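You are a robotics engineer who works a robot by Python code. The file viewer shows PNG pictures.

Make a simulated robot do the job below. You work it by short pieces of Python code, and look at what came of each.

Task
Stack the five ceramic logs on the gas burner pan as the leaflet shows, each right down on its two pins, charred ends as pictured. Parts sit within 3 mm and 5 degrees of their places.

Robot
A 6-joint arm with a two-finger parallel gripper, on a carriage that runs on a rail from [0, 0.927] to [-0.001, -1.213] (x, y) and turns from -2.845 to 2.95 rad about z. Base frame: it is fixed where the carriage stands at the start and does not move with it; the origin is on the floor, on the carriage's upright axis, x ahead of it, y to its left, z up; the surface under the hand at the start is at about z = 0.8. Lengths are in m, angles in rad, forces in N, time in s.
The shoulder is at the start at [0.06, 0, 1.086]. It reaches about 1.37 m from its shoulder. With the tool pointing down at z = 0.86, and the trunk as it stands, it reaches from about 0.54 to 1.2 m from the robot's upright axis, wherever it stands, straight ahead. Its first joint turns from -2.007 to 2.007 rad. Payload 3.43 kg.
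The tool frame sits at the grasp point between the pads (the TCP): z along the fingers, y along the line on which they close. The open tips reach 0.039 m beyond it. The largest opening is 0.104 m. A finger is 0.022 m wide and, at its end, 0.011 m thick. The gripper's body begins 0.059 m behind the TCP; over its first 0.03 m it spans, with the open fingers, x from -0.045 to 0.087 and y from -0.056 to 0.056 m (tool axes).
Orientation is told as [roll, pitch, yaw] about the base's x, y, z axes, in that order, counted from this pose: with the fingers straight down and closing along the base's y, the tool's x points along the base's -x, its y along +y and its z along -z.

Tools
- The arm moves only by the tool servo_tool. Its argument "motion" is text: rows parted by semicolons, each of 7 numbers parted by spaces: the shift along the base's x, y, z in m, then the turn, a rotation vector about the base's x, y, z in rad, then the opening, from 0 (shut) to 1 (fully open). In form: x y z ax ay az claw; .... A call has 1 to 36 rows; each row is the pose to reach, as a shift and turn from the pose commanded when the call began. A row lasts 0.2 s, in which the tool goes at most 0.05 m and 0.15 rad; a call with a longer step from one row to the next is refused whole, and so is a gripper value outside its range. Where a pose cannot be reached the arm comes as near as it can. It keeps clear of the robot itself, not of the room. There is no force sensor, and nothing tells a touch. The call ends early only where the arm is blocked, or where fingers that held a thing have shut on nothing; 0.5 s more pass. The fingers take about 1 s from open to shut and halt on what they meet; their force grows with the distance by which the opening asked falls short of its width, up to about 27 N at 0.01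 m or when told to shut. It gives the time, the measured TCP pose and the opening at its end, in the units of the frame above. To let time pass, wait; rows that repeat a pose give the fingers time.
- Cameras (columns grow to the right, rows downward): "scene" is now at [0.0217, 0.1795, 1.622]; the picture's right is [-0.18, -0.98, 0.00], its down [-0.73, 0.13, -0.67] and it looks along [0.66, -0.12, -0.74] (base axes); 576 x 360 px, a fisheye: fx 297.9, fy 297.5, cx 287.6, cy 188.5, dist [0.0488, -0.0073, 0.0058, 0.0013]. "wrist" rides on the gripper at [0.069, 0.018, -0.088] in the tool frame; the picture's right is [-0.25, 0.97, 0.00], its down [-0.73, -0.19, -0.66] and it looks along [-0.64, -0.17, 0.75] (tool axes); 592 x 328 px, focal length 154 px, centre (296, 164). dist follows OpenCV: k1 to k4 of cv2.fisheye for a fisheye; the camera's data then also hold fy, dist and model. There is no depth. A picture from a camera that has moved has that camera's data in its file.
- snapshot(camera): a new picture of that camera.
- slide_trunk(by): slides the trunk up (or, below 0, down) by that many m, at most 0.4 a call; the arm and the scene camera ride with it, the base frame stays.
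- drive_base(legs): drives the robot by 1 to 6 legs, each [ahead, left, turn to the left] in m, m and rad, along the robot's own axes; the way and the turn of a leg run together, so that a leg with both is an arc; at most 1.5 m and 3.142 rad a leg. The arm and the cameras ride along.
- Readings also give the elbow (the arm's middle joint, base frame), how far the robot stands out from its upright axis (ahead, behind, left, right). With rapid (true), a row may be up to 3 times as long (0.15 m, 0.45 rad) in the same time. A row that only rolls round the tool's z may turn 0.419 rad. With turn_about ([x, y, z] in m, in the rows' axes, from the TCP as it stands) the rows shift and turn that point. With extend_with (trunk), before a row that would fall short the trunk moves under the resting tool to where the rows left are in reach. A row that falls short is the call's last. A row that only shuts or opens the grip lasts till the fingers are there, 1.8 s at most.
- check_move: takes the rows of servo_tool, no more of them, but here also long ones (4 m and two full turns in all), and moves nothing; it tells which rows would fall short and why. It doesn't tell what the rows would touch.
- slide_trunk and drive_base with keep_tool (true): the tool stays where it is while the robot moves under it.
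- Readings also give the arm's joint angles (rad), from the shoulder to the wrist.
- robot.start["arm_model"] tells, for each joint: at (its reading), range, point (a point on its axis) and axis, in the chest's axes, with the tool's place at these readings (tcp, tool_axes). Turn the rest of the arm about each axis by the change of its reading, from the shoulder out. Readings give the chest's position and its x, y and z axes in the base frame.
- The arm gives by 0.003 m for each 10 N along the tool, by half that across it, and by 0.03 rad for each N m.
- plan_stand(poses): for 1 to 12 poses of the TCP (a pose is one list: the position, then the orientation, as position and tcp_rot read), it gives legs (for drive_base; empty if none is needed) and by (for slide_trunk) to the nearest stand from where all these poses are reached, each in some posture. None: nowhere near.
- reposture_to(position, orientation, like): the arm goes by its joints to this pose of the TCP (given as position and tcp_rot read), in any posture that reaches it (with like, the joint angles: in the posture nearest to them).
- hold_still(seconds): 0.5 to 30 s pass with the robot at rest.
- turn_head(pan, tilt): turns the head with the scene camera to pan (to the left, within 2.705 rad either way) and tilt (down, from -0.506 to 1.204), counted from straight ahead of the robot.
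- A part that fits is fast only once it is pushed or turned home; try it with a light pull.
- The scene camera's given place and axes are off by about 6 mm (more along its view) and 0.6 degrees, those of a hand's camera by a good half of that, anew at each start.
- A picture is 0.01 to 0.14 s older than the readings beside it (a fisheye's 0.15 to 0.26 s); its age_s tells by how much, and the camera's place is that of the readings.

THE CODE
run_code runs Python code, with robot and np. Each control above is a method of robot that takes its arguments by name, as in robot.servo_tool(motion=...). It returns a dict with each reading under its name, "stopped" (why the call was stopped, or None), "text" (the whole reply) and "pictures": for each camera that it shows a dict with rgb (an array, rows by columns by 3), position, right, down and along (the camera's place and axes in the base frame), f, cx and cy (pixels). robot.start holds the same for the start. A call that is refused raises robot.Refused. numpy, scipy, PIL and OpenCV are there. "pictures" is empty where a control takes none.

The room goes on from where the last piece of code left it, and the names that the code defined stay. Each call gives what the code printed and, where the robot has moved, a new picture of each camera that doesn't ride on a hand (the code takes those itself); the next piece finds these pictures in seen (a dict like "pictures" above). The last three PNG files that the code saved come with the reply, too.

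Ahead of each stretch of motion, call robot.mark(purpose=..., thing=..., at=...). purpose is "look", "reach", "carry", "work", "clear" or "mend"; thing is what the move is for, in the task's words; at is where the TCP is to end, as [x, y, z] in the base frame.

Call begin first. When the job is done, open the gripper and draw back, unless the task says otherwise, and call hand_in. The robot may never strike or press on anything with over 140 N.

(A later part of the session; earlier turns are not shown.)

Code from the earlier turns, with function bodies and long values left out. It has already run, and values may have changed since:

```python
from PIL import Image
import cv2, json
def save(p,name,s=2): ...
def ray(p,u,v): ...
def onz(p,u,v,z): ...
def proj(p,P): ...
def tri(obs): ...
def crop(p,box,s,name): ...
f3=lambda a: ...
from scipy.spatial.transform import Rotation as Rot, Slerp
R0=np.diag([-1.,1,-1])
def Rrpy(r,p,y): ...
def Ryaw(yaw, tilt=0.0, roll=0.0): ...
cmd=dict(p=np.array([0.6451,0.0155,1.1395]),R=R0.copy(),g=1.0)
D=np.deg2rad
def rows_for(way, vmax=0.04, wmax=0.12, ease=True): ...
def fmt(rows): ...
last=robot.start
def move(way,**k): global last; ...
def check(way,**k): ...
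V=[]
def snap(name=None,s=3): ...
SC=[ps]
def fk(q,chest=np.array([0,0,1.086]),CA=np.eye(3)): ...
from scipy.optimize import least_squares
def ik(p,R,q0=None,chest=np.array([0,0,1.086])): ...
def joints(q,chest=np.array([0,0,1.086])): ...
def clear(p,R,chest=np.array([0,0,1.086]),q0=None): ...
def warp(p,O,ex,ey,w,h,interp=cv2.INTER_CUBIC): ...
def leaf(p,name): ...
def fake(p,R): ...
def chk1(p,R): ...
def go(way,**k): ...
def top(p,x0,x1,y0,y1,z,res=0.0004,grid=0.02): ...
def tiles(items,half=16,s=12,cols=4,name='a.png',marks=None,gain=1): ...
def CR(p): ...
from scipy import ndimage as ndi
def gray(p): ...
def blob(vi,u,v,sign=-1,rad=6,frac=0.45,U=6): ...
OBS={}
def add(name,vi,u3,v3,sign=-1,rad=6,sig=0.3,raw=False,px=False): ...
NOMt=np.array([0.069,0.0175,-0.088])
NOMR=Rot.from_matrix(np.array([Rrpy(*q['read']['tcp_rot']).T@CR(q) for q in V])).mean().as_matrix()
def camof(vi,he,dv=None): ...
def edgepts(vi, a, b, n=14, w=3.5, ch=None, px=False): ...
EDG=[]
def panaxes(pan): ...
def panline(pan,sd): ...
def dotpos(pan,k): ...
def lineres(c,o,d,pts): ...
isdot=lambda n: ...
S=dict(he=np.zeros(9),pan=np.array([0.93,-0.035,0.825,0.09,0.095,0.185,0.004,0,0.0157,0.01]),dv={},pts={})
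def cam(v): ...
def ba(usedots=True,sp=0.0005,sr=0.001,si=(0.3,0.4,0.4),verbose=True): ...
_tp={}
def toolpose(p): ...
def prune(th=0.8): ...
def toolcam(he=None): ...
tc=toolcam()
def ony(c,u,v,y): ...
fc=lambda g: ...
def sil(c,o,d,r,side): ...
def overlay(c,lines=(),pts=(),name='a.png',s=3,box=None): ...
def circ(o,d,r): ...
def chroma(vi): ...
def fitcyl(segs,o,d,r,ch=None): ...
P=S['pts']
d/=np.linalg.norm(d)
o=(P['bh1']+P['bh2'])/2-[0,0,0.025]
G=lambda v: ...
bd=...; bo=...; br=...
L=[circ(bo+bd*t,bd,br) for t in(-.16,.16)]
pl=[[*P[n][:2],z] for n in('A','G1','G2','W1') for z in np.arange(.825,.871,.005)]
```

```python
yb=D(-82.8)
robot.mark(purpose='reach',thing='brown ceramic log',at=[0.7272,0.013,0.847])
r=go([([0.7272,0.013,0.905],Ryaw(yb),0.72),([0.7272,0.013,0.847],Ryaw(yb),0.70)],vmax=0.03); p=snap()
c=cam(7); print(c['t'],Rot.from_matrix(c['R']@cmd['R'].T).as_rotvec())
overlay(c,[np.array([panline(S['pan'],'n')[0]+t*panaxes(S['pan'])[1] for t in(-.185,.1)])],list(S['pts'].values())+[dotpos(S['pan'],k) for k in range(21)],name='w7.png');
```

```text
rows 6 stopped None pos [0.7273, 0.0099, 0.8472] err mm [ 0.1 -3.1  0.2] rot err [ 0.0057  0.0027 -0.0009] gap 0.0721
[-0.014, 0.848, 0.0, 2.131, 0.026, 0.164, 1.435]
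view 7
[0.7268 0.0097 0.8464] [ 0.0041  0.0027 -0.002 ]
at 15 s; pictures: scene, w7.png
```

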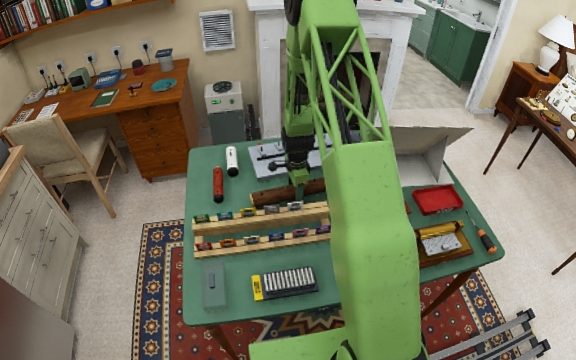

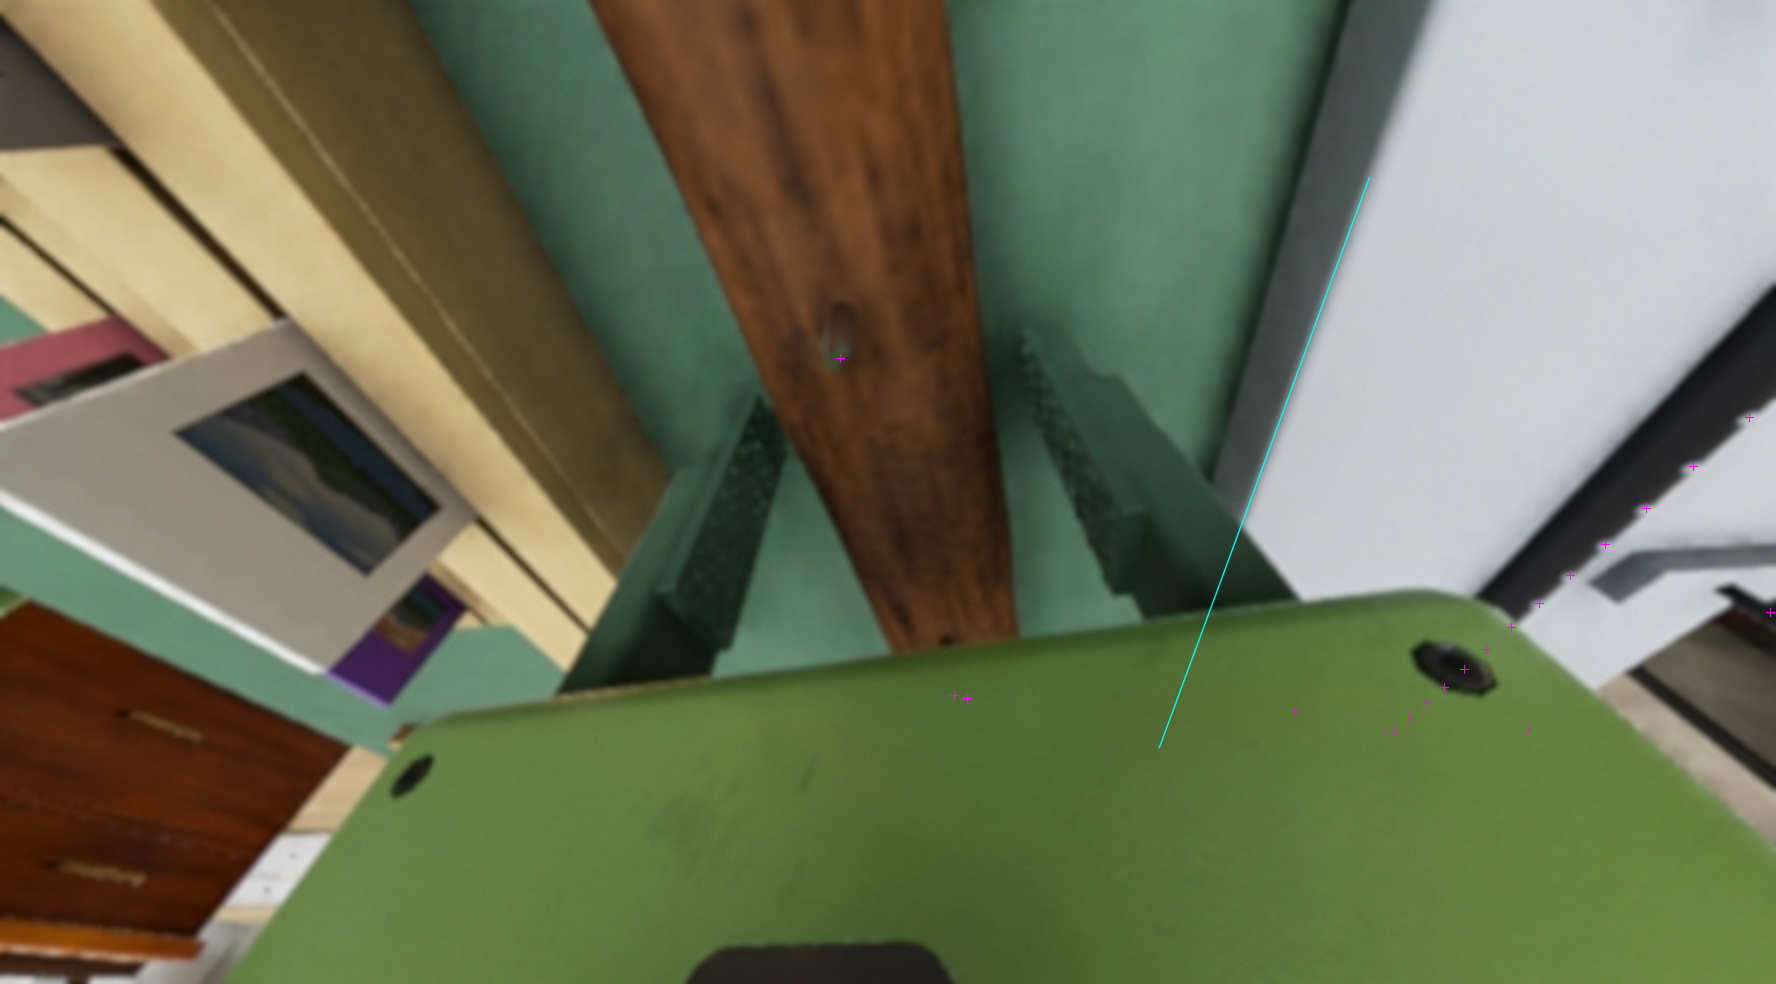

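```python
def grip(g):
    global last
    r=robot.servo_tool(motion=fmt([np.r_[np.zeros(6),g]])); last=r; cmd['g']=g
    print('stopped',r['stopped'],'pos',r['position'],r['tcp_rot'],'gap',r['finger_gap'],r['joint angles']); return r
grip(0.0); p=snap(); print(cam(8)['t'])
```

```text
stopped None pos [0.7271, 0.0098, 0.8472] [0.001, 0.001, -1.447] gap 0.055 [-0.014, 0.848, 0.0, 2.133, 0.012, 0.161, 1.45]
view 8
[0.7266 0.0096 0.8464]
at 16 s; pictures: scene, w8.png
```

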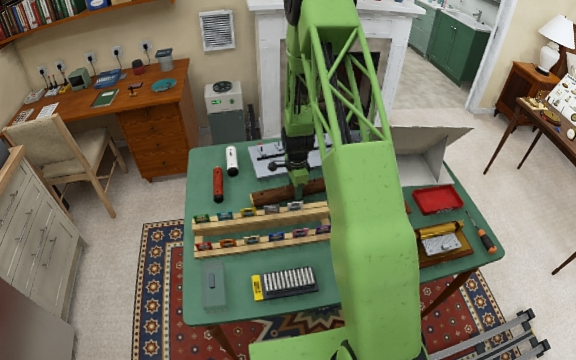

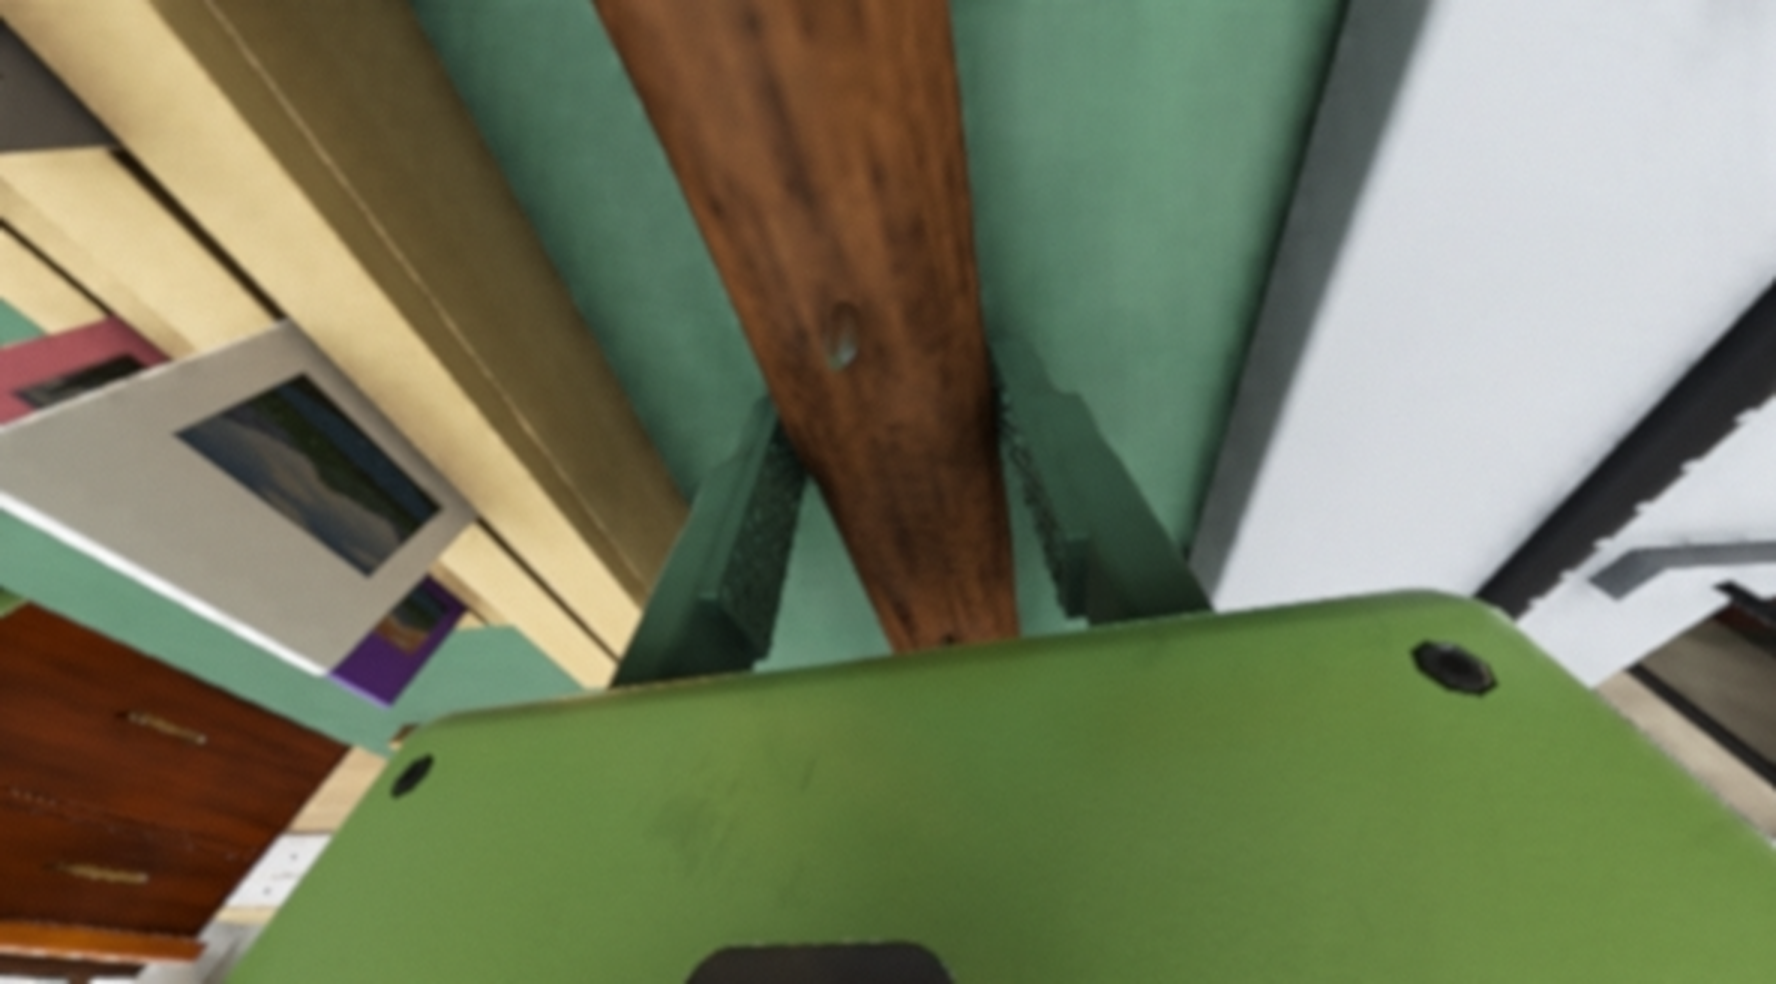

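```python
def frame(h1,h2,ztop):
    d=h2-h1; d[2]=0; L=np.linalg.norm(d); d/=L; T=np.eye(4); T[:3,:3]=np.array([d,np.cross([0,0,1.],d),[0,0,1]]).T; T[:3,3]=(h1+h2)/2; T[2,3]=ztop; return T,L
def H(t,R): T=np.eye(4); T[:3,:3]=R; T[:3,3]=t; return T
def ap(T,P): return np.asarray(P,float)@T[:3,:3].T+T[:3,3]
def dT(x,r=0): return H([0,0,-r],np.eye(3))@H(x[:3],Rot.from_rotvec(x[3:6]).as_matrix())@H([0,0,r],np.eye(3))
def surf(r,t0,t1,a0,a1,res=0.0005):
    t,a=np.meshgrid(np.arange(t0,t1,res),np.arange(D(a0),D(a1),res/r)); return np.stack([t,r*np.sin(a),r*np.cos(a)-r],-1)
_lg={}
def tex(c,Pw):
    k=id(c['rgb'])
    if k not in _lg: _lg[k]=(ndi.spline_filter(np.log(gray(c)+12),3),c['rgb'])
    uv=proj(c,Pw); return ndi.map_coordinates(_lg[k][0],[uv[...,1],uv[...,0]],order=3,prefilter=False,mode='nearest')
def bp(I,a,b): return ndi.gaussian_filter(I,a)-ndi.gaussian_filter(I,b)
def align(c0,T0,c1,T1,Sf,r,prior=(.003,.003,.003,.03,.03,.03),lo=1.2,hi=7,excl=(),name=None,x0=None):
    A=bp(tex(c0,ap(T0,Sf)),lo,hi); m=np.ones(A.shape,bool)
    for (ta,tb,w) in excl: m&=~((Sf[...,0]>ta)&(Sf[...,0]<tb)&(np.abs(Sf[...,1])<w))
    A=A/A[m].std(); prior=np.array(prior)
    def B(x): b=bp(tex(c1,ap(T1@dT(x,r),Sf)),lo,hi); return b/b[m].std()
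    f=lambda y:np.r_[(B(y*prior)-A)[m][::3]/1.2,y]
    s=least_squares(f,np.zeros(6) if x0 is None else x0/prior,loss='soft_l1',f_scale=0.6,diff_step=None,max_nfev=40); x=s.x*prior
    sd=np.sqrt(np.diag(np.linalg.inv(s.jac.T@s.jac)))*prior
    print('align mm/mrad',np.round(x*1000,2),'sd',np.round(sd*1000,1),'ncc %.2f -> %.2f'%((A*B(x*0))[m].mean(),(A*B(x))[m].mean()))
    if name: Image.fromarray(np.uint8(np.clip(128+45*np.vstack([A*m,B(x)*m]),0,255))).resize((A.shape[1]*4,A.shape[0]*8)).save(name)
    return T1@dT(x,r)
P=S['pts']; Tb,Lb=frame(P['bh1'],P['bh2'],0.850); rb=0.028
print(Lb,ap(np.linalg.inv(Tb),[P['bp1'],P['bp2']]))
Sb=surf(rb,-0.068,0.045,-40,50); exb=[(-0.041,-0.02,0.008)]
align(cam(6),Tb,cam(7),Tb,Sb,rb,prior=(.002,.002,.002,.001,.001,.001),lo=2,hi=9,excl=exb,name='a.png')
align(cam(1),Tb,cam(7),Tb,Sb,rb,prior=(.002,.002,.002,.001,.001,.001),lo=2,hi=9,excl=exb)
align(cam(1),Tb,cam(6),Tb,Sb,rb,prior=(.002,.002,.002,.001,.001,.001),lo=2,hi=9,excl=exb)
align(cam(7),Tb,cam(8),Tb,Sb,rb,excl=exb,name='b.png');
```

```text
0.23956843840435973 [[-0.0356  0.0004  0.0207]
 [ 0.0751 -0.0003  0.0192]]
align mm/mrad [-1.06 -0.66  2.16 -0.87  0.08 -0.62] sd [0.1 0.1 0.1 2.1 1.  0.8] ncc 0.80 -> 0.93
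align mm/mrad [-0.11 -1.02  2.02 -5.49  0.12 -0.55] sd [0.1 0.1 0.1 5.  1.  0.8] ncc 0.72 -> 0.94
align mm/mrad [ 1.2  -0.31 -0.62 -0.17 -0.09  0.24] sd [0.2 0.1 0.4 1.1 1.  0.8] ncc 0.95 -> 0.97
align mm/mrad [ 0.22  0.17 -0.27 -4.75  0.07 -2.34] sd [0.1 0.1 0.1 4.1 2.4 0.8] ncc 0.93 -> 0.97
at 16 s; pictures: a.png, b.png
```

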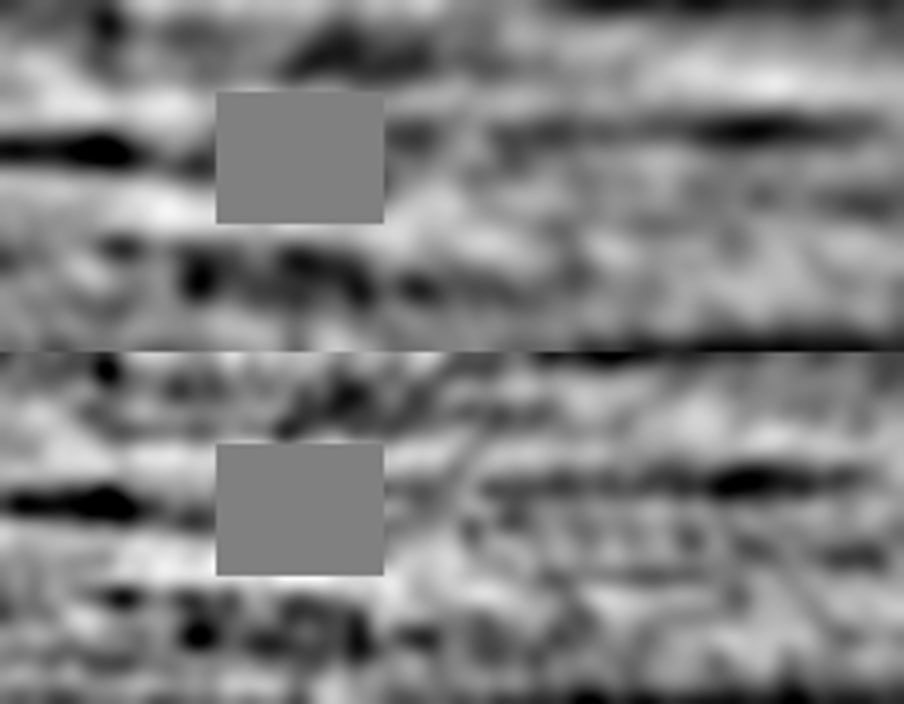

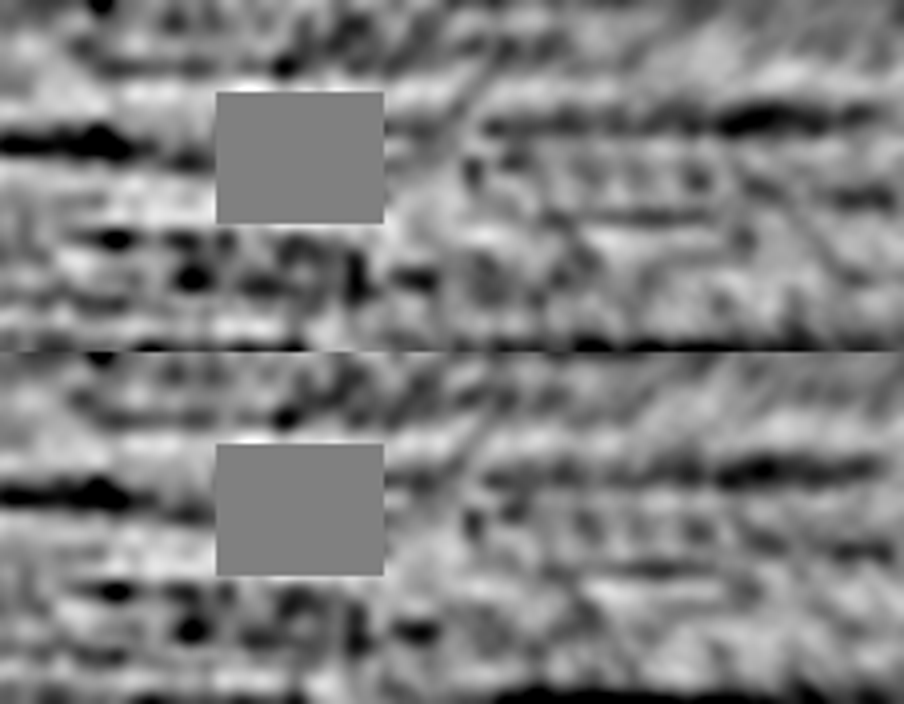

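```python
def patchobs(tag,T,r,ref,views,centres,size=(0.012,22),lo=2,hi=9,minncc=0.8,sig=0.4):
    for i,(t,a) in enumerate(centres):
        def Sx(dt,da): return ap(T@dT(np.array([dt,0,0,-da,0,0]),r),surf(r,t-size[0],t+size[0],a-size[1],a+size[1]))
        nrm=lambda b:(b-b.mean())/b.std()
        A=nrm(bp(tex(cam(ref),Sx(0,0)),lo,hi)); mid=lambda X:X[X.shape[0]//2,X.shape[1]//2]
        OBS['%s%d'%(tag,i),ref]=(proj(cam(ref),mid(Sx(0,0))),sig); out=[]
        for v in views:
            c=cam(v); B=lambda x:nrm(bp(tex(c,Sx(x[0]*.001,x[1]*.001/r)),lo,hi))
            s=least_squares(lambda x:(B(x)-A).ravel(),[0.01,0.01]); n=(A*B(s.x)).mean(); out.append((v,np.round(s.x,1).tolist(),round(n,2)))
            if n>minncc and np.abs(s.x).max()<4: OBS['%s%d'%(tag,i),v]=(proj(c,mid(Sx(s.x[0]*.001,s.x[1]*.001/r))),sig)
        print(tag,i,out)
Tb[2,3]=0.853
patchobs('bt',Tb,rb,7,[1,5,6],[(-0.055,-10),(-0.053,25),(-0.012,-8),(-0.02,30),(0.025,0)])
EDG.append((7,'n',edgepts(7,(1425,20),(1255,490),n=8)))
ba(sp=0.0008)
P=S['pts']; Tb,Lb=frame(P['bh1'],P['bh2'],0.853)
for v in (6,1): align(cam(v),Tb,cam(7),Tb,Sb,rb,prior=(.002,.002,.002,.001,.001,.01),lo=2,hi=9,excl=exb)
```

```text
bt 0 [(1, [0.6, 0.5], np.float64(0.98)), (5, [-0.1, 3.2], np.float64(0.95)), (6, [-0.4, 0.6], np.float64(0.97))]
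bt 1 [(1, [0.2, 0.8], np.float64(0.95)), (5, [0.1, 2.2], np.float64(0.92)), (6, [0.0, 0.8], np.float64(0.96))]
bt 2 [(1, [0.6, 0.7], np.float64(0.89)), (5, [-0.5, 3.2], np.float64(0.85)), (6, [0.6, 0.7], np.float64(0.83))]
bt 3 [(1, [0.5, 0.6], np.float64(0.88)), (5, [0.3, 1.5], np.float64(0.9)), (6, [-0.1, 0.6], np.float64(0.87))]
bt 4 [(1, [1.7, 0.5], np.float64(0.97)), (5, [4.7, -2.0], np.float64(0.05)), (6, [0.4, 0.8], np.float64(0.96))]
view 0 rms 0.08 dv [-0.3 -0.  -0.1 -0.   0.2  0.1] []
view 1 rms 0.13 dv [0.2 0.1 0.5 0.1 0.  0.4] []
view 2 rms 0.06 dv [-0.4 -0.2  0.8 -0.1 -0.1 -0.4] []
view 3 rms 0.06 dv [-0.3  0.4 -0.2  0.1 -0.1  0.2] []
view 5 rms 0.08 dv [ 1.3 -0.2 -0.3  0.   0.2  0.1] []
view 6 rms 0.14 dv [-1.   0.1 -0.1 -0.2 -0.2 -0.2] []
view 7 rms 0.06 dv [ 0.6 -0.2 -0.6  0.   0.1 -0.1] []
cost 18.497995323958204 n 259
he [-0.0043 -0.0022 -0.0006  0.0005  0.005  -0.0066 -0.0769  0.0754  0.0603] 
 sd [0.0009 0.0009 0.0038 0.0018 0.0021 0.0027 0.2528 0.2608 0.3045]
pan [ 0.9299 -0.0373  0.8272  0.1053  0.0951  0.1852  0.0018  0.0003  0.015
  0.0129] 
 sd [0.0007 0.0008 0.0039 0.0027 0.0003 0.0005 0.0002 0.0002 0.     0.0004]
A [0.8674 0.0768 0.8394] [0.9 0.8 3.9]
B [ 0.8927 -0.1615  0.8388] [0.7 0.8 3.9]
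G1 [0.9557 0.1027 0.8501] [1.1 1.  3.9]
G2 [0.9766 0.0296 0.8506] [1.  0.9 4. ]
W1 [ 0.9904 -0.0795  0.8498] [1.  1.2 4.1]
W2 [ 0.9876 -0.1699  0.8479] [1.3 1.7 4.3]
bh1 [0.7121 0.1309 0.8511] [0.9 0.8 3.9]
bh2 [ 0.7422 -0.1068  0.8502] [0.6 0.6 3.9]
bp1 [0.7231 0.0474 0.871 ] [0.9 0.9 4.4]
bp2 [ 0.7364 -0.0627  0.8695] [0.9 2.  4.7]
bt0 [0.7161 0.0656 0.8508] [0.8 0.7 4. ]
bt1 [0.7332 0.0658 0.8488] [0.8 0.7 4. ]
bt2 [0.7227 0.0226 0.8515] [0.7 0.8 4. ]
bt3 [0.7395 0.0332 0.8483] [0.7 0.7 4. ]
bt4 [ 0.7314 -0.015   0.8508] [0.7 1.  4. ]
align mm/mrad [ 0.14  0.01 -0.13 -0.43  0.22 -1.11] sd [0.1 0.  0.1 1.3 1.  0.9] ncc 0.93 -> 0.94
align mm/mrad [-0.19 -0.13 -0.46 -8.43  0.13 -0.94] sd [0.1 0.1 0.1 5.  1.  0.9] ncc 0.93 -> 0.94
at 16 s; pictures: none, as the robot has not moved
```

```python
inv=np.linalg.inv
Tb[2,3]=0.8527
def TT(c): return H(c['t'],c['R'])
Xb=inv(TT(cam(8)))@align(cam(7),Tb,cam(8),Tb,Sb,rb,excl=exb); print(Xb)
print('table',tri([(cam(3),f3(771),f3(267)),(cam(2),f3(815),f3(513))]),tri([(cam(0),f3(643),f3(358)),(cam(1),f3(501),f3(333)),(cam(2),f3(567),f3(458)),(cam(3),f3(631),f3(431)),(cam(5),f3(765),f3(651))]))
hb=0.050
Tg=frame(P['B'],P['A'],S['pan'][2]+hb)[0]; G_=Tg@inv(Xb); print(G_[:3,3],Rot.from_matrix(G_[:3,:3]@R0).as_euler('xyz'))
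yg=Rot.from_matrix(G_[:3,:3]@R0).as_euler('xyz')[2]; gp=G_[:3,3]
robot.mark(purpose='carry',thing='brown ceramic log',at=gp.tolist())
way=[([0.729,0.013,0.93],Ryaw(yb),0),([0.77,0.01,0.965],Ryaw(yb+D(15)),0),([0.85,0.0,0.965],Ryaw(D(0)),0),([gp[0],-0.02,0.95],Ryaw(D(70)),0),([gp[0],gp[1],0.93],Ryaw(yg),0),([gp[0],gp[1],gp[2]+0.042],Ryaw(yg),0)]
print(len(rows_for(way,wmax=0.14)))
r=go(way,wmax=0.14); p=snap()
```

```text
align mm/mrad [-0.04 -0.43  0.28 -5.17  0.38 -2.42] sd [0.1 0.1 0.1 4.  2.4 0.8] ncc 0.95 -> 0.97
[[-1.      0.0019  0.0015  0.0024]
 [ 0.0019  1.      0.0044  0.0006]
 [-0.0015  0.0044 -1.     -0.0066]
 [ 0.      0.      0.      1.    ]]
table (array([ 0.9026, -0.2692,  0.8071]), [array([ 0.06, -0.46]), array([-0.28,  0.14])]) (array([ 0.711 , -0.2492,  0.8043]), [array([-0.17, -0.17]), array([-0.08,  0.06]), array([0.07, 0.02]), array([-0.25, -0.1 ]), array([ 0.17, -0.01])])
[ 0.8803 -0.04    0.8706] [0.0044 0.0015 1.6744]
26
rows 26 stopped stopped in row 5: the held thing left the tool; the commanded pose is now the measured one pos [0.7603, 0.0083, 0.959] err mm [-120.    48.3   46.4] rot err [-0.0067  0.003  -2.9044] gap 0.0001
[-0.012, 0.705, 0.0, 2.046, -0.002, 0.396, 1.243]
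view 9
at 18 s; pictures: scene, w9.png
```

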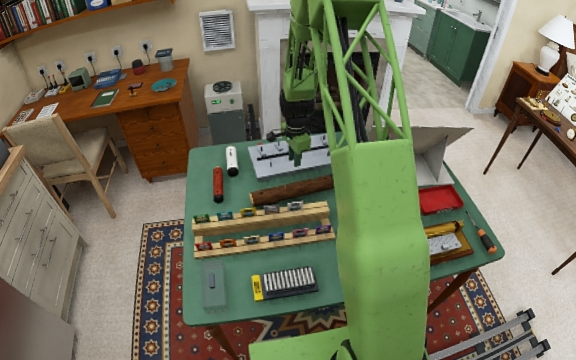

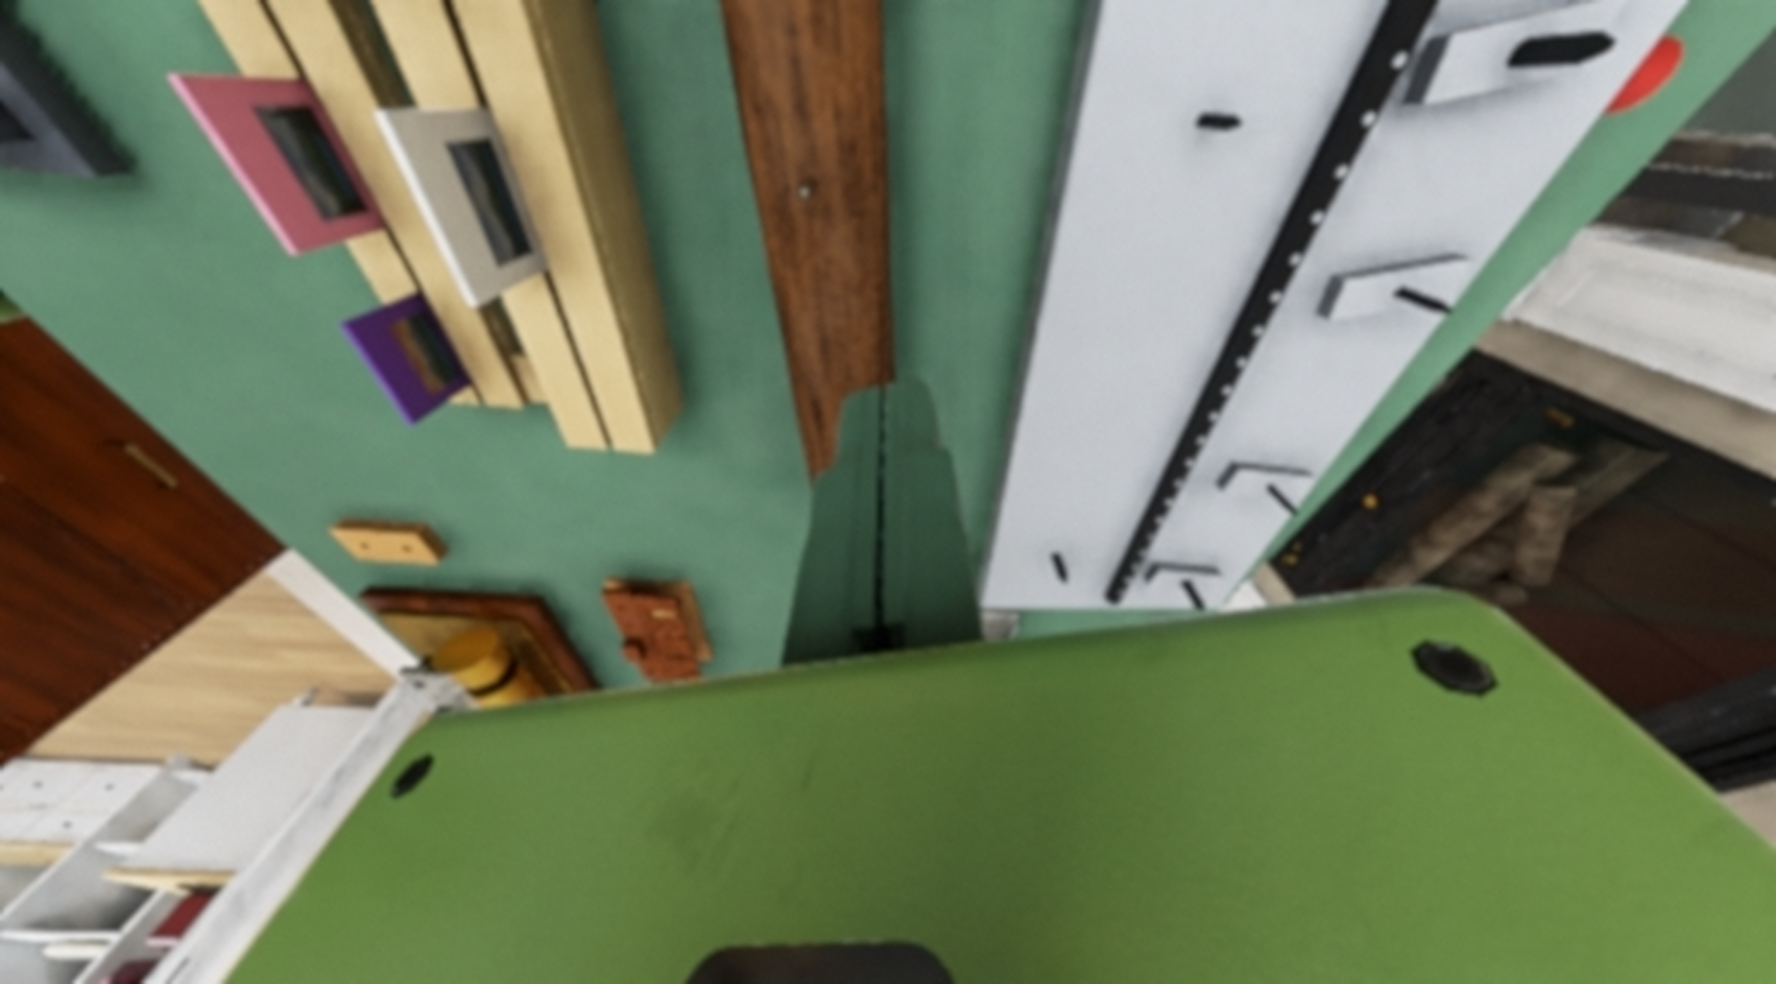

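```python
SC.append(seen['scene'])
print(last['text'])
cmd.update(p=np.array(last['position']),R=Rrpy(*last['tcp_rot']),g=0.0); V[9]['cmd']=dict(cmd); print(cam(9)['t'])
tc=toolcam()
def onx(c,u,v,x):
    d=ray(c,u,v); return c['position']+d*(x-c['position'][0])/d[0]
for g,(u,v) in [(.104,(358.8,102)),(.104,(238,131.5)),(.08,(344.5,107.5)),(.08,(248,131)),(0,(294,128))]: print(g,onx(tc,u,v,0.011))
align(cam(6),Tb,cam(9),Tb,Sb,rb,lo=2,hi=9,excl=exb)
ims=[]
for v,t in[(3,0.153),(2,0.153),(5,-0.158),(0,-0.158)]:
    im=warp(cam(v),ap(Tb,[t,-0.045,0.02]),Tb[:3,1]*0.0002,np.array([0,0,-0.0002]),450,450).copy(); im=np.uint8(255*(im/255.)**.6)
    cv2.circle(im,(225,100+140),140,(0,255,255)); cv2.line(im,(0,350),(450,350),(255,255,0)); ims.append(im)
Image.fromarray(np.hstack(ims)).save('a.png')
im=np.hstack([V[i]['rgb'][90:230,220:380] for i in(7,8)]); Image.fromarray(np.uint8(255*(im/255.)**.6)).resize((320*5,140*5),Image.BICUBIC).save('b.png')
```

```text
time_s: 17.6
position: [0.7603, 0.0083, 0.959]
tcp_rot: [-0.004, 0.003, -1.23]
finger_gap: 0.0001
joint angles: [-0.012, 0.705, 0.0, 2.046, -0.002, 0.396, 1.243]
elbow: [0.5417, 0.0084, 1.5808]
joints allow a turn about the tool's z of: [1.745, -4.189]
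trunk travel left (down, up): [-0.701, 0.289]
robot x, y, heading: [-0.0013, 0.0005, 0.001]
stands out: [0.822, 0.247, 1.157, 1.443]
chest position: [0.0005, 0.0007, 1.0858]
chest axes: [[1.0, 0.0, -0.0001], [0.0, 1.0, 0.0001], [0.0001, -0.0001, 1.0]]
head pan, tilt: [-0.183, 0.831]
stopped in row 5: the held thing left the tool; the commanded pose is now the measured one
[0.7593 0.0076 0.9587]
0.104 [0.011  0.0532 0.0357]
0.104 [ 0.011 -0.052  0.035]
0.08 [0.011  0.0412 0.0319]
0.08 [ 0.011  -0.0412  0.0311]
0 [0.011  0.0003 0.0172]
align mm/mrad [  0.36   3.35   1.09 -30.79  -2.76   2.24] sd [0.2 0.2 0.3 8.5 8.1 1.4] ncc -0.02 -> 0.97
at 18 s; pictures: a.png, b.png
```

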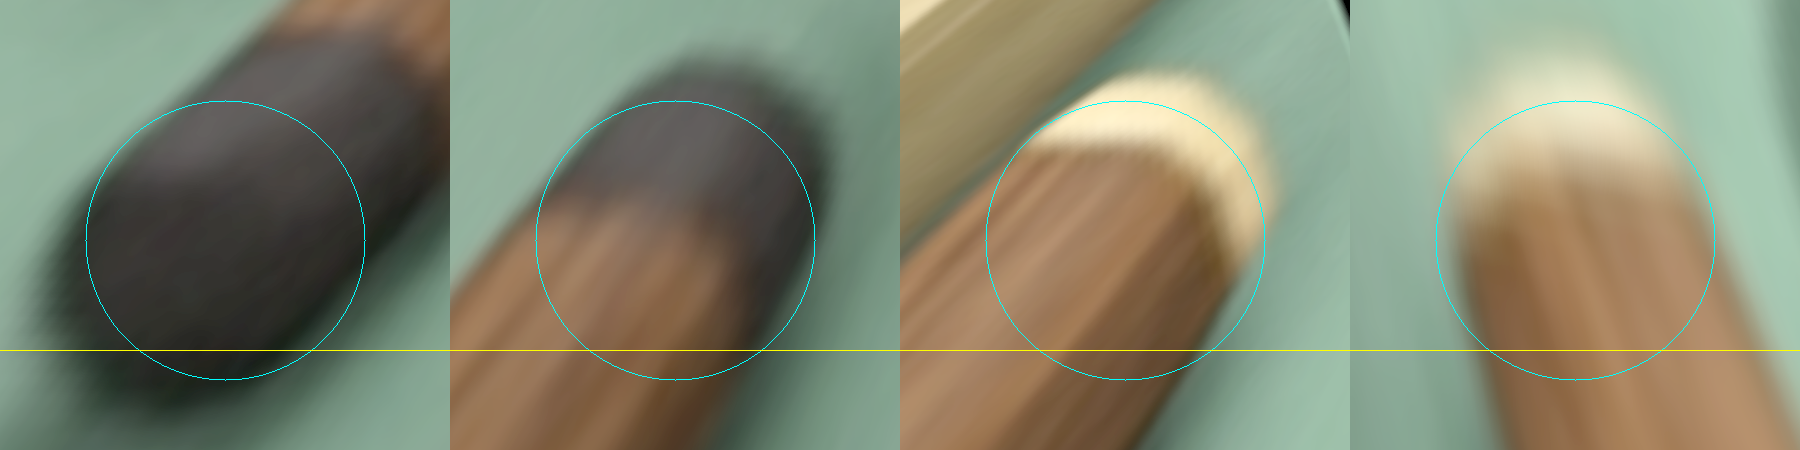

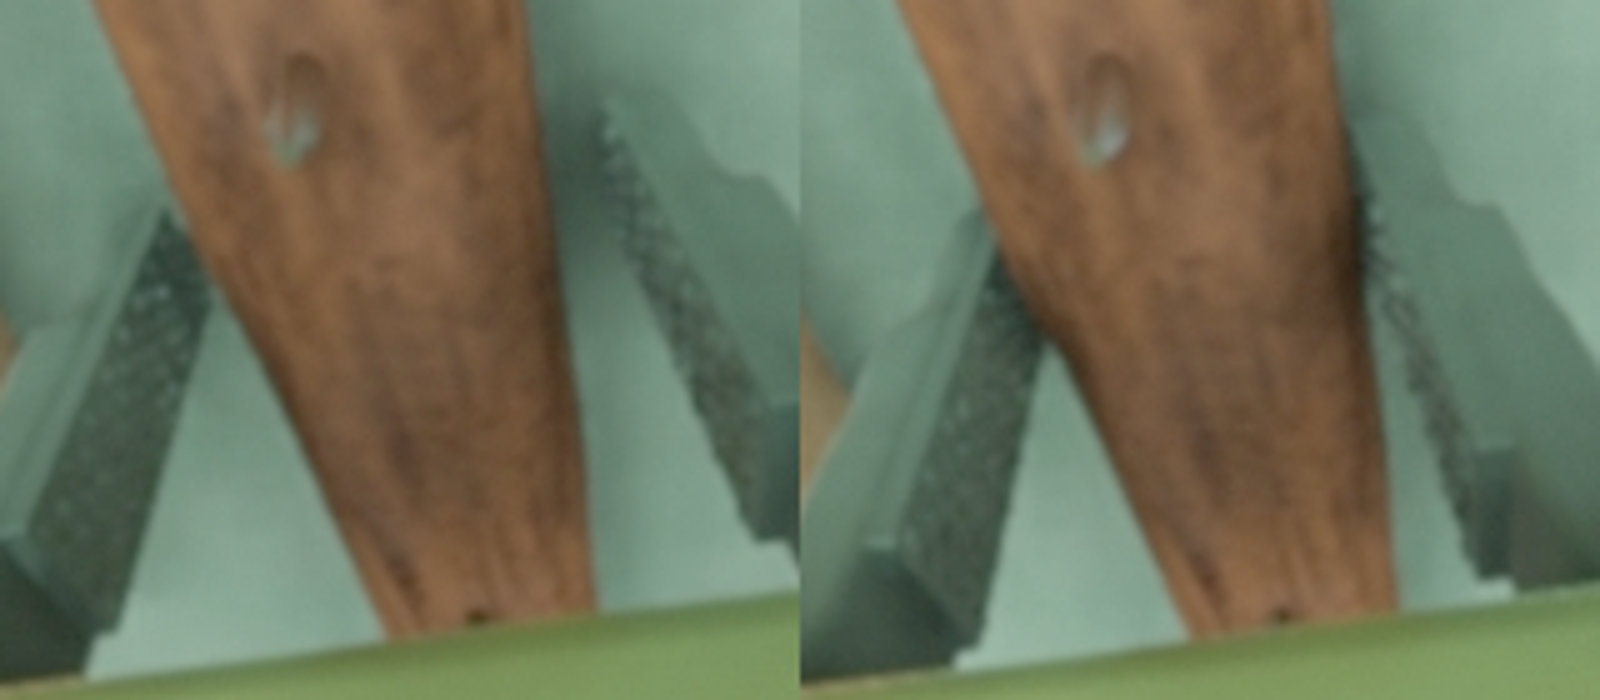

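```python
def gmask(gap):
    m=np.zeros((328,592),np.uint8); tc=toolcam()
    cv2.fillPoly(m,[np.int32(np.array([(225,984),(400,735),(430,712),(1420,585),(1490,600),(1776,830),(1776,984)])/3)],255)
    zt=0.0172+0.172*gap
    for s in(1,-1):
        pts=[[x,s*(gap/2+y),zt-z] for x in(-.012,.012) for y,z in[(0,0),(.011,0),(.017,.025),(.022,.075),(0,.075)]]
        cv2.fillConvexPoly(m,cv2.convexHull(np.int32(proj(tc,pts))),255)
    return m
def logmask(c,T,r,t0,t1):
    m=np.zeros((328,592),np.uint8); ts=np.linspace(t0,t1,12)
    for a,b in zip(ts[:-1],ts[1:]):
        Pw=ap(T,np.vstack([circ(np.array([t,0,-r]),np.array([1.,0,0]),r+.001) for t in(a,b)]))
        if ((Pw-c['position'])@c['along']).min()<0.01: continue
        cv2.fillConvexPoly(m,cv2.convexHull(np.int32(proj(c,Pw))),255)
    return m
PLACED=[]
def autoobs(vi,held=None,skip=(),pins=('A','B','G1','G2','W1','W2'),show=True):
    c=cam(vi); m=gmask(V[vi]['read']['finger_gap'])
    for L in PLACED+([held] if held else []): m|=logmask(c,*L)
    dist=ndi.distance_transform_edt(np.pad(m==0,1))[1:-1,1:-1]
    def free(Pw):
        if (Pw-c['position'])@c['along']<0.02: return 0
        u,v=np.round(proj(c,Pw)).astype(int); return dist[v,u] if 0<=u<592 and 0<=v<328 else 0
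    for k in [k for k in OBS if k[1]==vi and (isdot(k[0]) or k[0] in('A','B','G1','G2','W1','W2'))]: del OBS[k]
    EDG[:]=[e for e in EDG if e[0]!=vi]; pan=S['pan']; ex_,ey_=panaxes(pan)
    for n in pins:
        if n in skip: continue
        X=S['pts'][n]; e=[X+[0,0,s*.0135] for s in(1,-1)]; rad=np.linalg.norm(proj(c,e[0])-proj(c,e[1]))/2+4+(np.linalg.norm(proj(c,X+.004*c['right'])-proj(c,X)) if n in('B','G1','W2') else 0)
        q=onz(c,*proj(c,e[0]),pan[2])-pan[:3]
        if min(free(e[0]),free(e[1]))>5 and abs(q@ex_)<pan[4]-.003: add(n,vi,*proj(c,X),rad=rad,sig=0.3 if rad<10 else 0.5,px=True)
    for k in range(21):
        X=dotpos(pan,k); w=c['position']-X; sp=np.linalg.norm(proj(c,X)-proj(c,dotpos(pan,k+1)))
        if free(X)>4 and abs(w@ex_)/w[2]<0.45 and sp>7 and 'd%d'%k not in skip: add('d%d'%k,vi,*proj(c,X),sign=1,rad=min(max(sp*.25,2.8),5),sig=0.2,px=True)
    for sd in 'nflr':
        if sd in skip: continue
        o,d=panline(pan,sd); Lh=pan[5] if sd in'nf' else pan[4]; out=[]
        for t in np.arange(-Lh+.012,Lh-.011,.008):
            if free(o+d*t)>6:
                a=proj(c,o+d*t); out.append(edgepts(vi,a,proj(c,o+d*(t+.001)),n=1,px=True)[0])
        if len(out)>1:
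            out=np.array(out); e=lineres(c,o,d,out); out=out[np.abs(e-np.median(e))<1.2]
            if len(out)>1: EDG.append((vi,sd,out[np.unique(np.linspace(0,len(out)-1,10).astype(int))]))
    print('view',vi,[k[0] for k in OBS if k[1]==vi],[(e[1],len(e[2])) for e in EDG if e[0]==vi])
def locate(vi,sp=0.001,sr=0.001):
    ks=[k for k in OBS if k[1]==vi and (isdot(k[0]) or k[0] in S['pts'])]; Es=[e for e in EDG if e[0]==vi]; lo=V[vi].get('loose',1)
    def f(x):
        c=camof(vi,S['he'],x)
        return np.concatenate([(proj(c,dotpos(S['pan'],int(k[0][1:])) if isdot(k[0]) else S['pts'][k[0]])-OBS[k][0])/OBS[k][1] for k in ks]+[lineres(c,*panline(S['pan'],e[1]),e[2])/.5 for e in Es]+[x/np.r_[[sp]*3,[sr]*3]/lo])
    s=least_squares(f,np.zeros(6),x_scale=.001,loss='soft_l1',f_scale=2); S['dv'][vi]=s.x
    print('locate',vi,np.round(s.x*1000,1),'sd',np.round(np.sqrt(np.diag(inv(s.jac.T@s.jac)))*1000,1),'rms/sig %.2f max %.2f'%(np.sqrt((s.fun**2).mean()),np.abs(s.fun).max()))
autoobs(9); locate(9)
Tb2=align(cam(6),Tb,cam(9),Tb,Sb,rb,prior=(.004,.004,.0002,.005,.001,.03),lo=2,hi=9,excl=exb,x0=np.array([0,.0035,0,0,0,0])); print(Tb2[:3,3],np.degrees(np.arctan2(Tb2[1,0],Tb2[0,0])))
def move(way,**k):
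    global last
    rows=k.pop('rows',None) or rows_for(way,**k)
    r=robot.servo_tool(motion=fmt(rows)); last=r
    cmd.update(p=np.array(way[-1][0],float),R=way[-1][1],g=way[-1][2])
    e=Rot.from_matrix(Rrpy(*r['tcp_rot'])@cmd['R'].T).as_rotvec()
    print('rows',len(rows),'stopped',r['stopped'],'pos',r['position'],'err mm',np.round((np.array(r['position'])-cmd['p'])*1000,1),'rot err',np.round(e,4),'gap',r['finger_gap'])
    if r['stopped']:
        t,R=toolpose(robot.snapshot(camera='wrist')['pictures']['wrist']); cmd.update(p=t,R=R); raise RuntimeError(r['text'])
    return r
t,R=toolpose(V[9]); cmd.update(p=t,R=R)
yawof=lambda T:np.arctan2(T[1,0],T[0,0])
yb=yawof(Tb2); g=ap(Tb2,[-0.0015,0,0])
robot.mark(purpose='mend',thing='brown ceramic log',at=[g[0],g[1],0.835])
r=go([([g[0]+.005,g[1],0.925],Ryaw(yb),0.6),([g[0],g[1],0.89],Ryaw(yb),0.66)],vmax=0.02); p=snap()
autoobs(10); locate(10); print(cam(10)['t'],g)
Tb2=align(cam(7),Tb,cam(10),Tb2,Sb,rb,prior=(.004,.004,.0005,.02,.001,.03),lo=1.5,hi=9,excl=exb)
```

```text
view 9 ['A', 'B', 'G1'] [('n', 10), ('f', 10), ('r', 4)]
locate 9 [ 0.5 -0.  -0.3 -0.2 -0.1  0.3] sd [0.3 0.3 0.4 0.9 0.9 0.9] rms/sig 0.28 max 1.15
align mm/mrad [  0.49   4.03   0.35 -20.47  -0.06   1.96] sd [0.1 0.2 0.3 8.4 1.  0.9] ncc -0.16 -> 0.97
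[0.7318 0.0122 0.853 ] -82.66227351310803
rows 6 stopped None pos [0.7347, 0.015, 0.8895] err mm [ 3.1  1.4 -0.5] rot err [-0.0001  0.001  -0.0003] gap 0.0677
[-0.023, 0.787, 0.0, 2.117, -0.003, 0.237, 1.47]
view 10
view 10 [] [('n', 10), ('f', 10)]
locate 10 [ 0.8  0.1 -1.2 -0.   0.4  0. ] sd [0.3 1.  0.5 1.  1.  1. ] rms/sig 0.47 max 1.35
[0.7341 0.0149 0.8883] [0.7316 0.0136 0.853 ]
align mm/mrad [-0.54  1.06 -0.65 28.35 -0.08 -0.48] sd [0.1 0.1 0.2 6.  1.  0.8] ncc 0.90 -> 0.96
at 19 s; pictures: scene, w10.png
```

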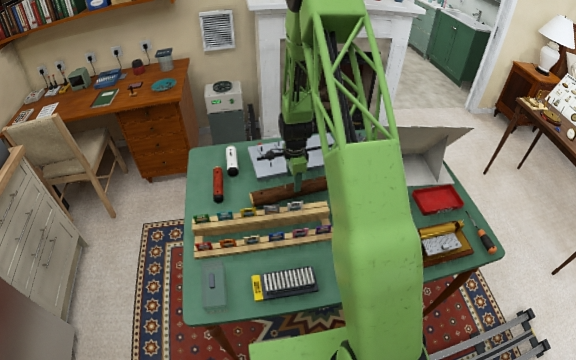

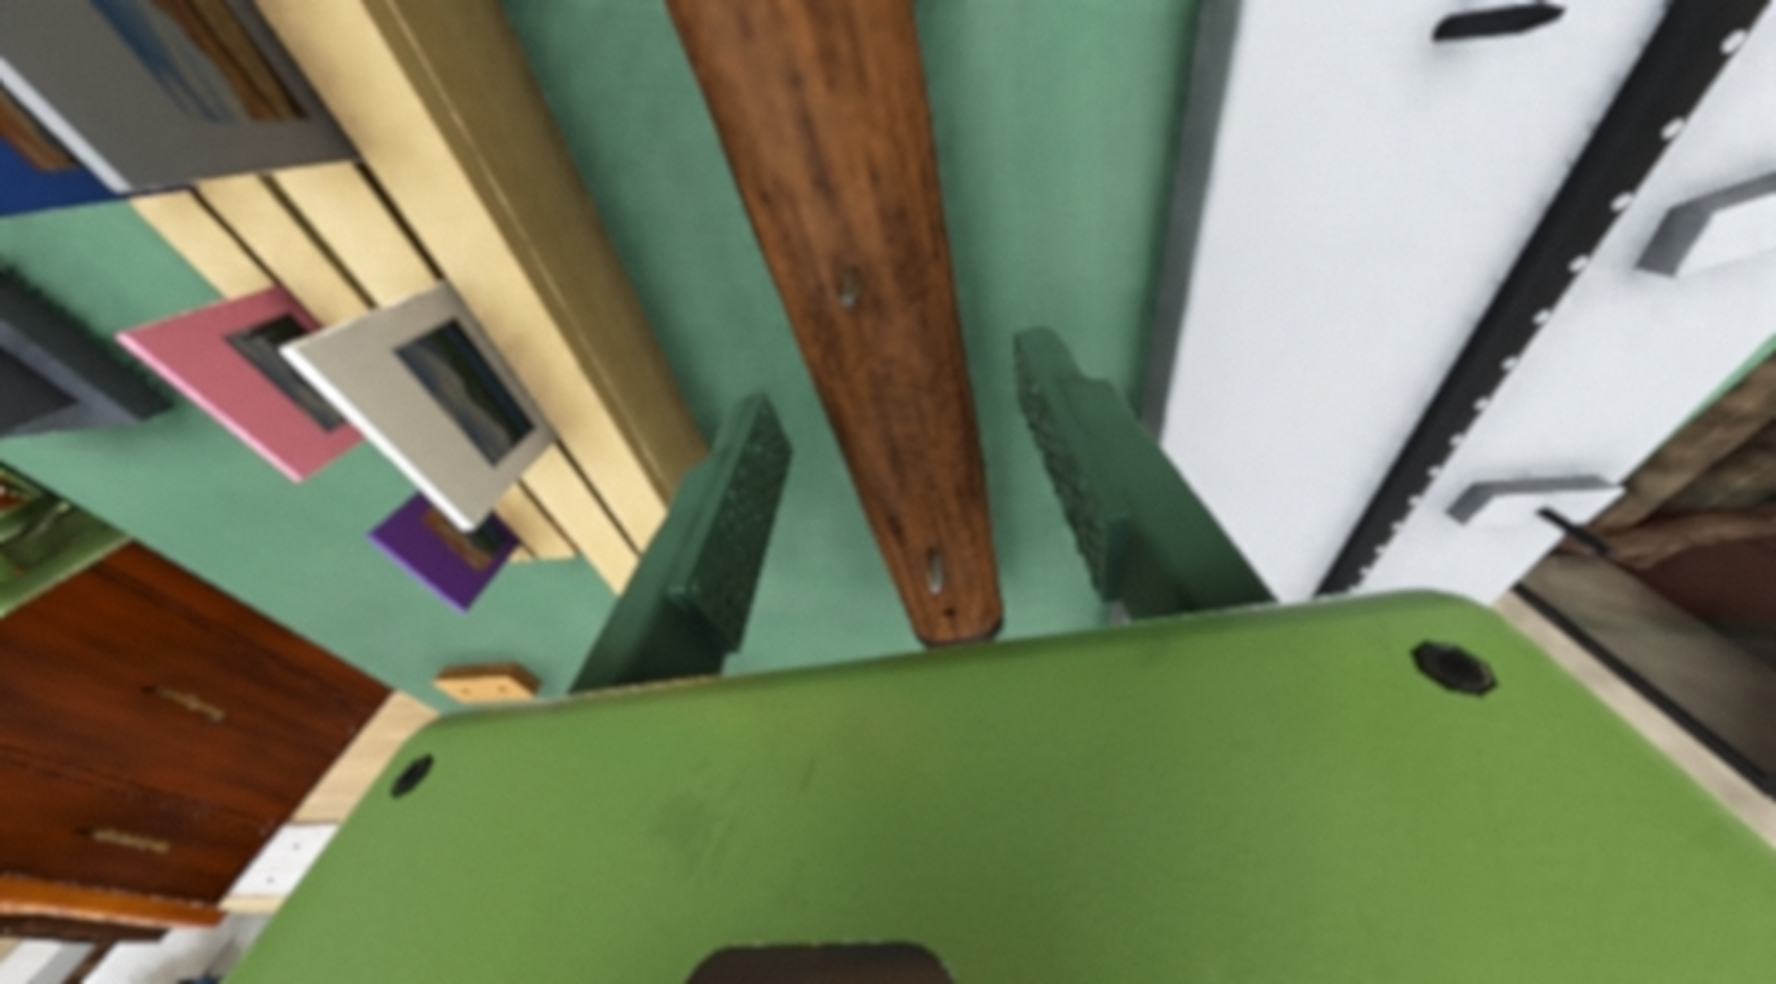

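```python
def level(T):
    return H(T[:3,3],Rot.from_euler('z',yawof(T)).as_matrix())
Tb2=level(Tb2); g=ap(Tb2,[-0.0015,0,0]); print(g,np.degrees(yawof(Tb2)))
tgt=np.array([g[0],g[1],0.8355]); err=cam(10)['t']-cmd['p']; print(err)
r=go([(tgt-err*[0.6,0.8,0.3],Ryaw(yawof(Tb2)),0.66)],vmax=0.022); p=snap()
autoobs(11); locate(11); print(cam(11)['t'],tgt)
Sb=surf(rb,-0.066,0.03,-35,48)
T11=align(cam(7),Tb,cam(11),Tb2,Sb,rb,prior=(.002,.002,.002,.005,.002,.003),lo=1.5,hi=9,excl=exb); print(inv(TT(cam(11)))@T11)
```

```text
[0.7318 0.0142 0.8524] -82.68949834857082
[ 0.0024  0.0013 -0.0017]
rows 4 stopped None pos [0.7313, 0.0131, 0.8367] err mm [ 0.9 -0.1  0.7] rot err [-0.0001  0.001   0.0002] gap 0.0677
[-0.021, 0.866, 0.0, 2.122, -0.005, 0.154, 1.468]
view 11
view 11 [] [('n', 10), ('f', 6)]
locate 11 [ 0.7  0.1 -1.5  0.4  0.7 -0.2] sd [0.4 1.  0.5 1.  1.  1. ] rms/sig 0.46 max 1.51
[0.7327 0.013  0.8345] [0.7318 0.0142 0.8355]
align mm/mrad [ 0.62  0.85 -0.99 -0.33  0.03  3.54] sd [0.1 0.1 0.1 3.6 1.7 1. ] ncc 0.80 -> 0.96
[[-1.      0.0021  0.0005 -0.0008]
 [ 0.0021  1.     -0.0001  0.0001]
 [-0.0005 -0.0001 -1.     -0.0169]
 [ 0.      0.      0.      1.    ]]
at 20 s; pictures: scene, w11.png
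```

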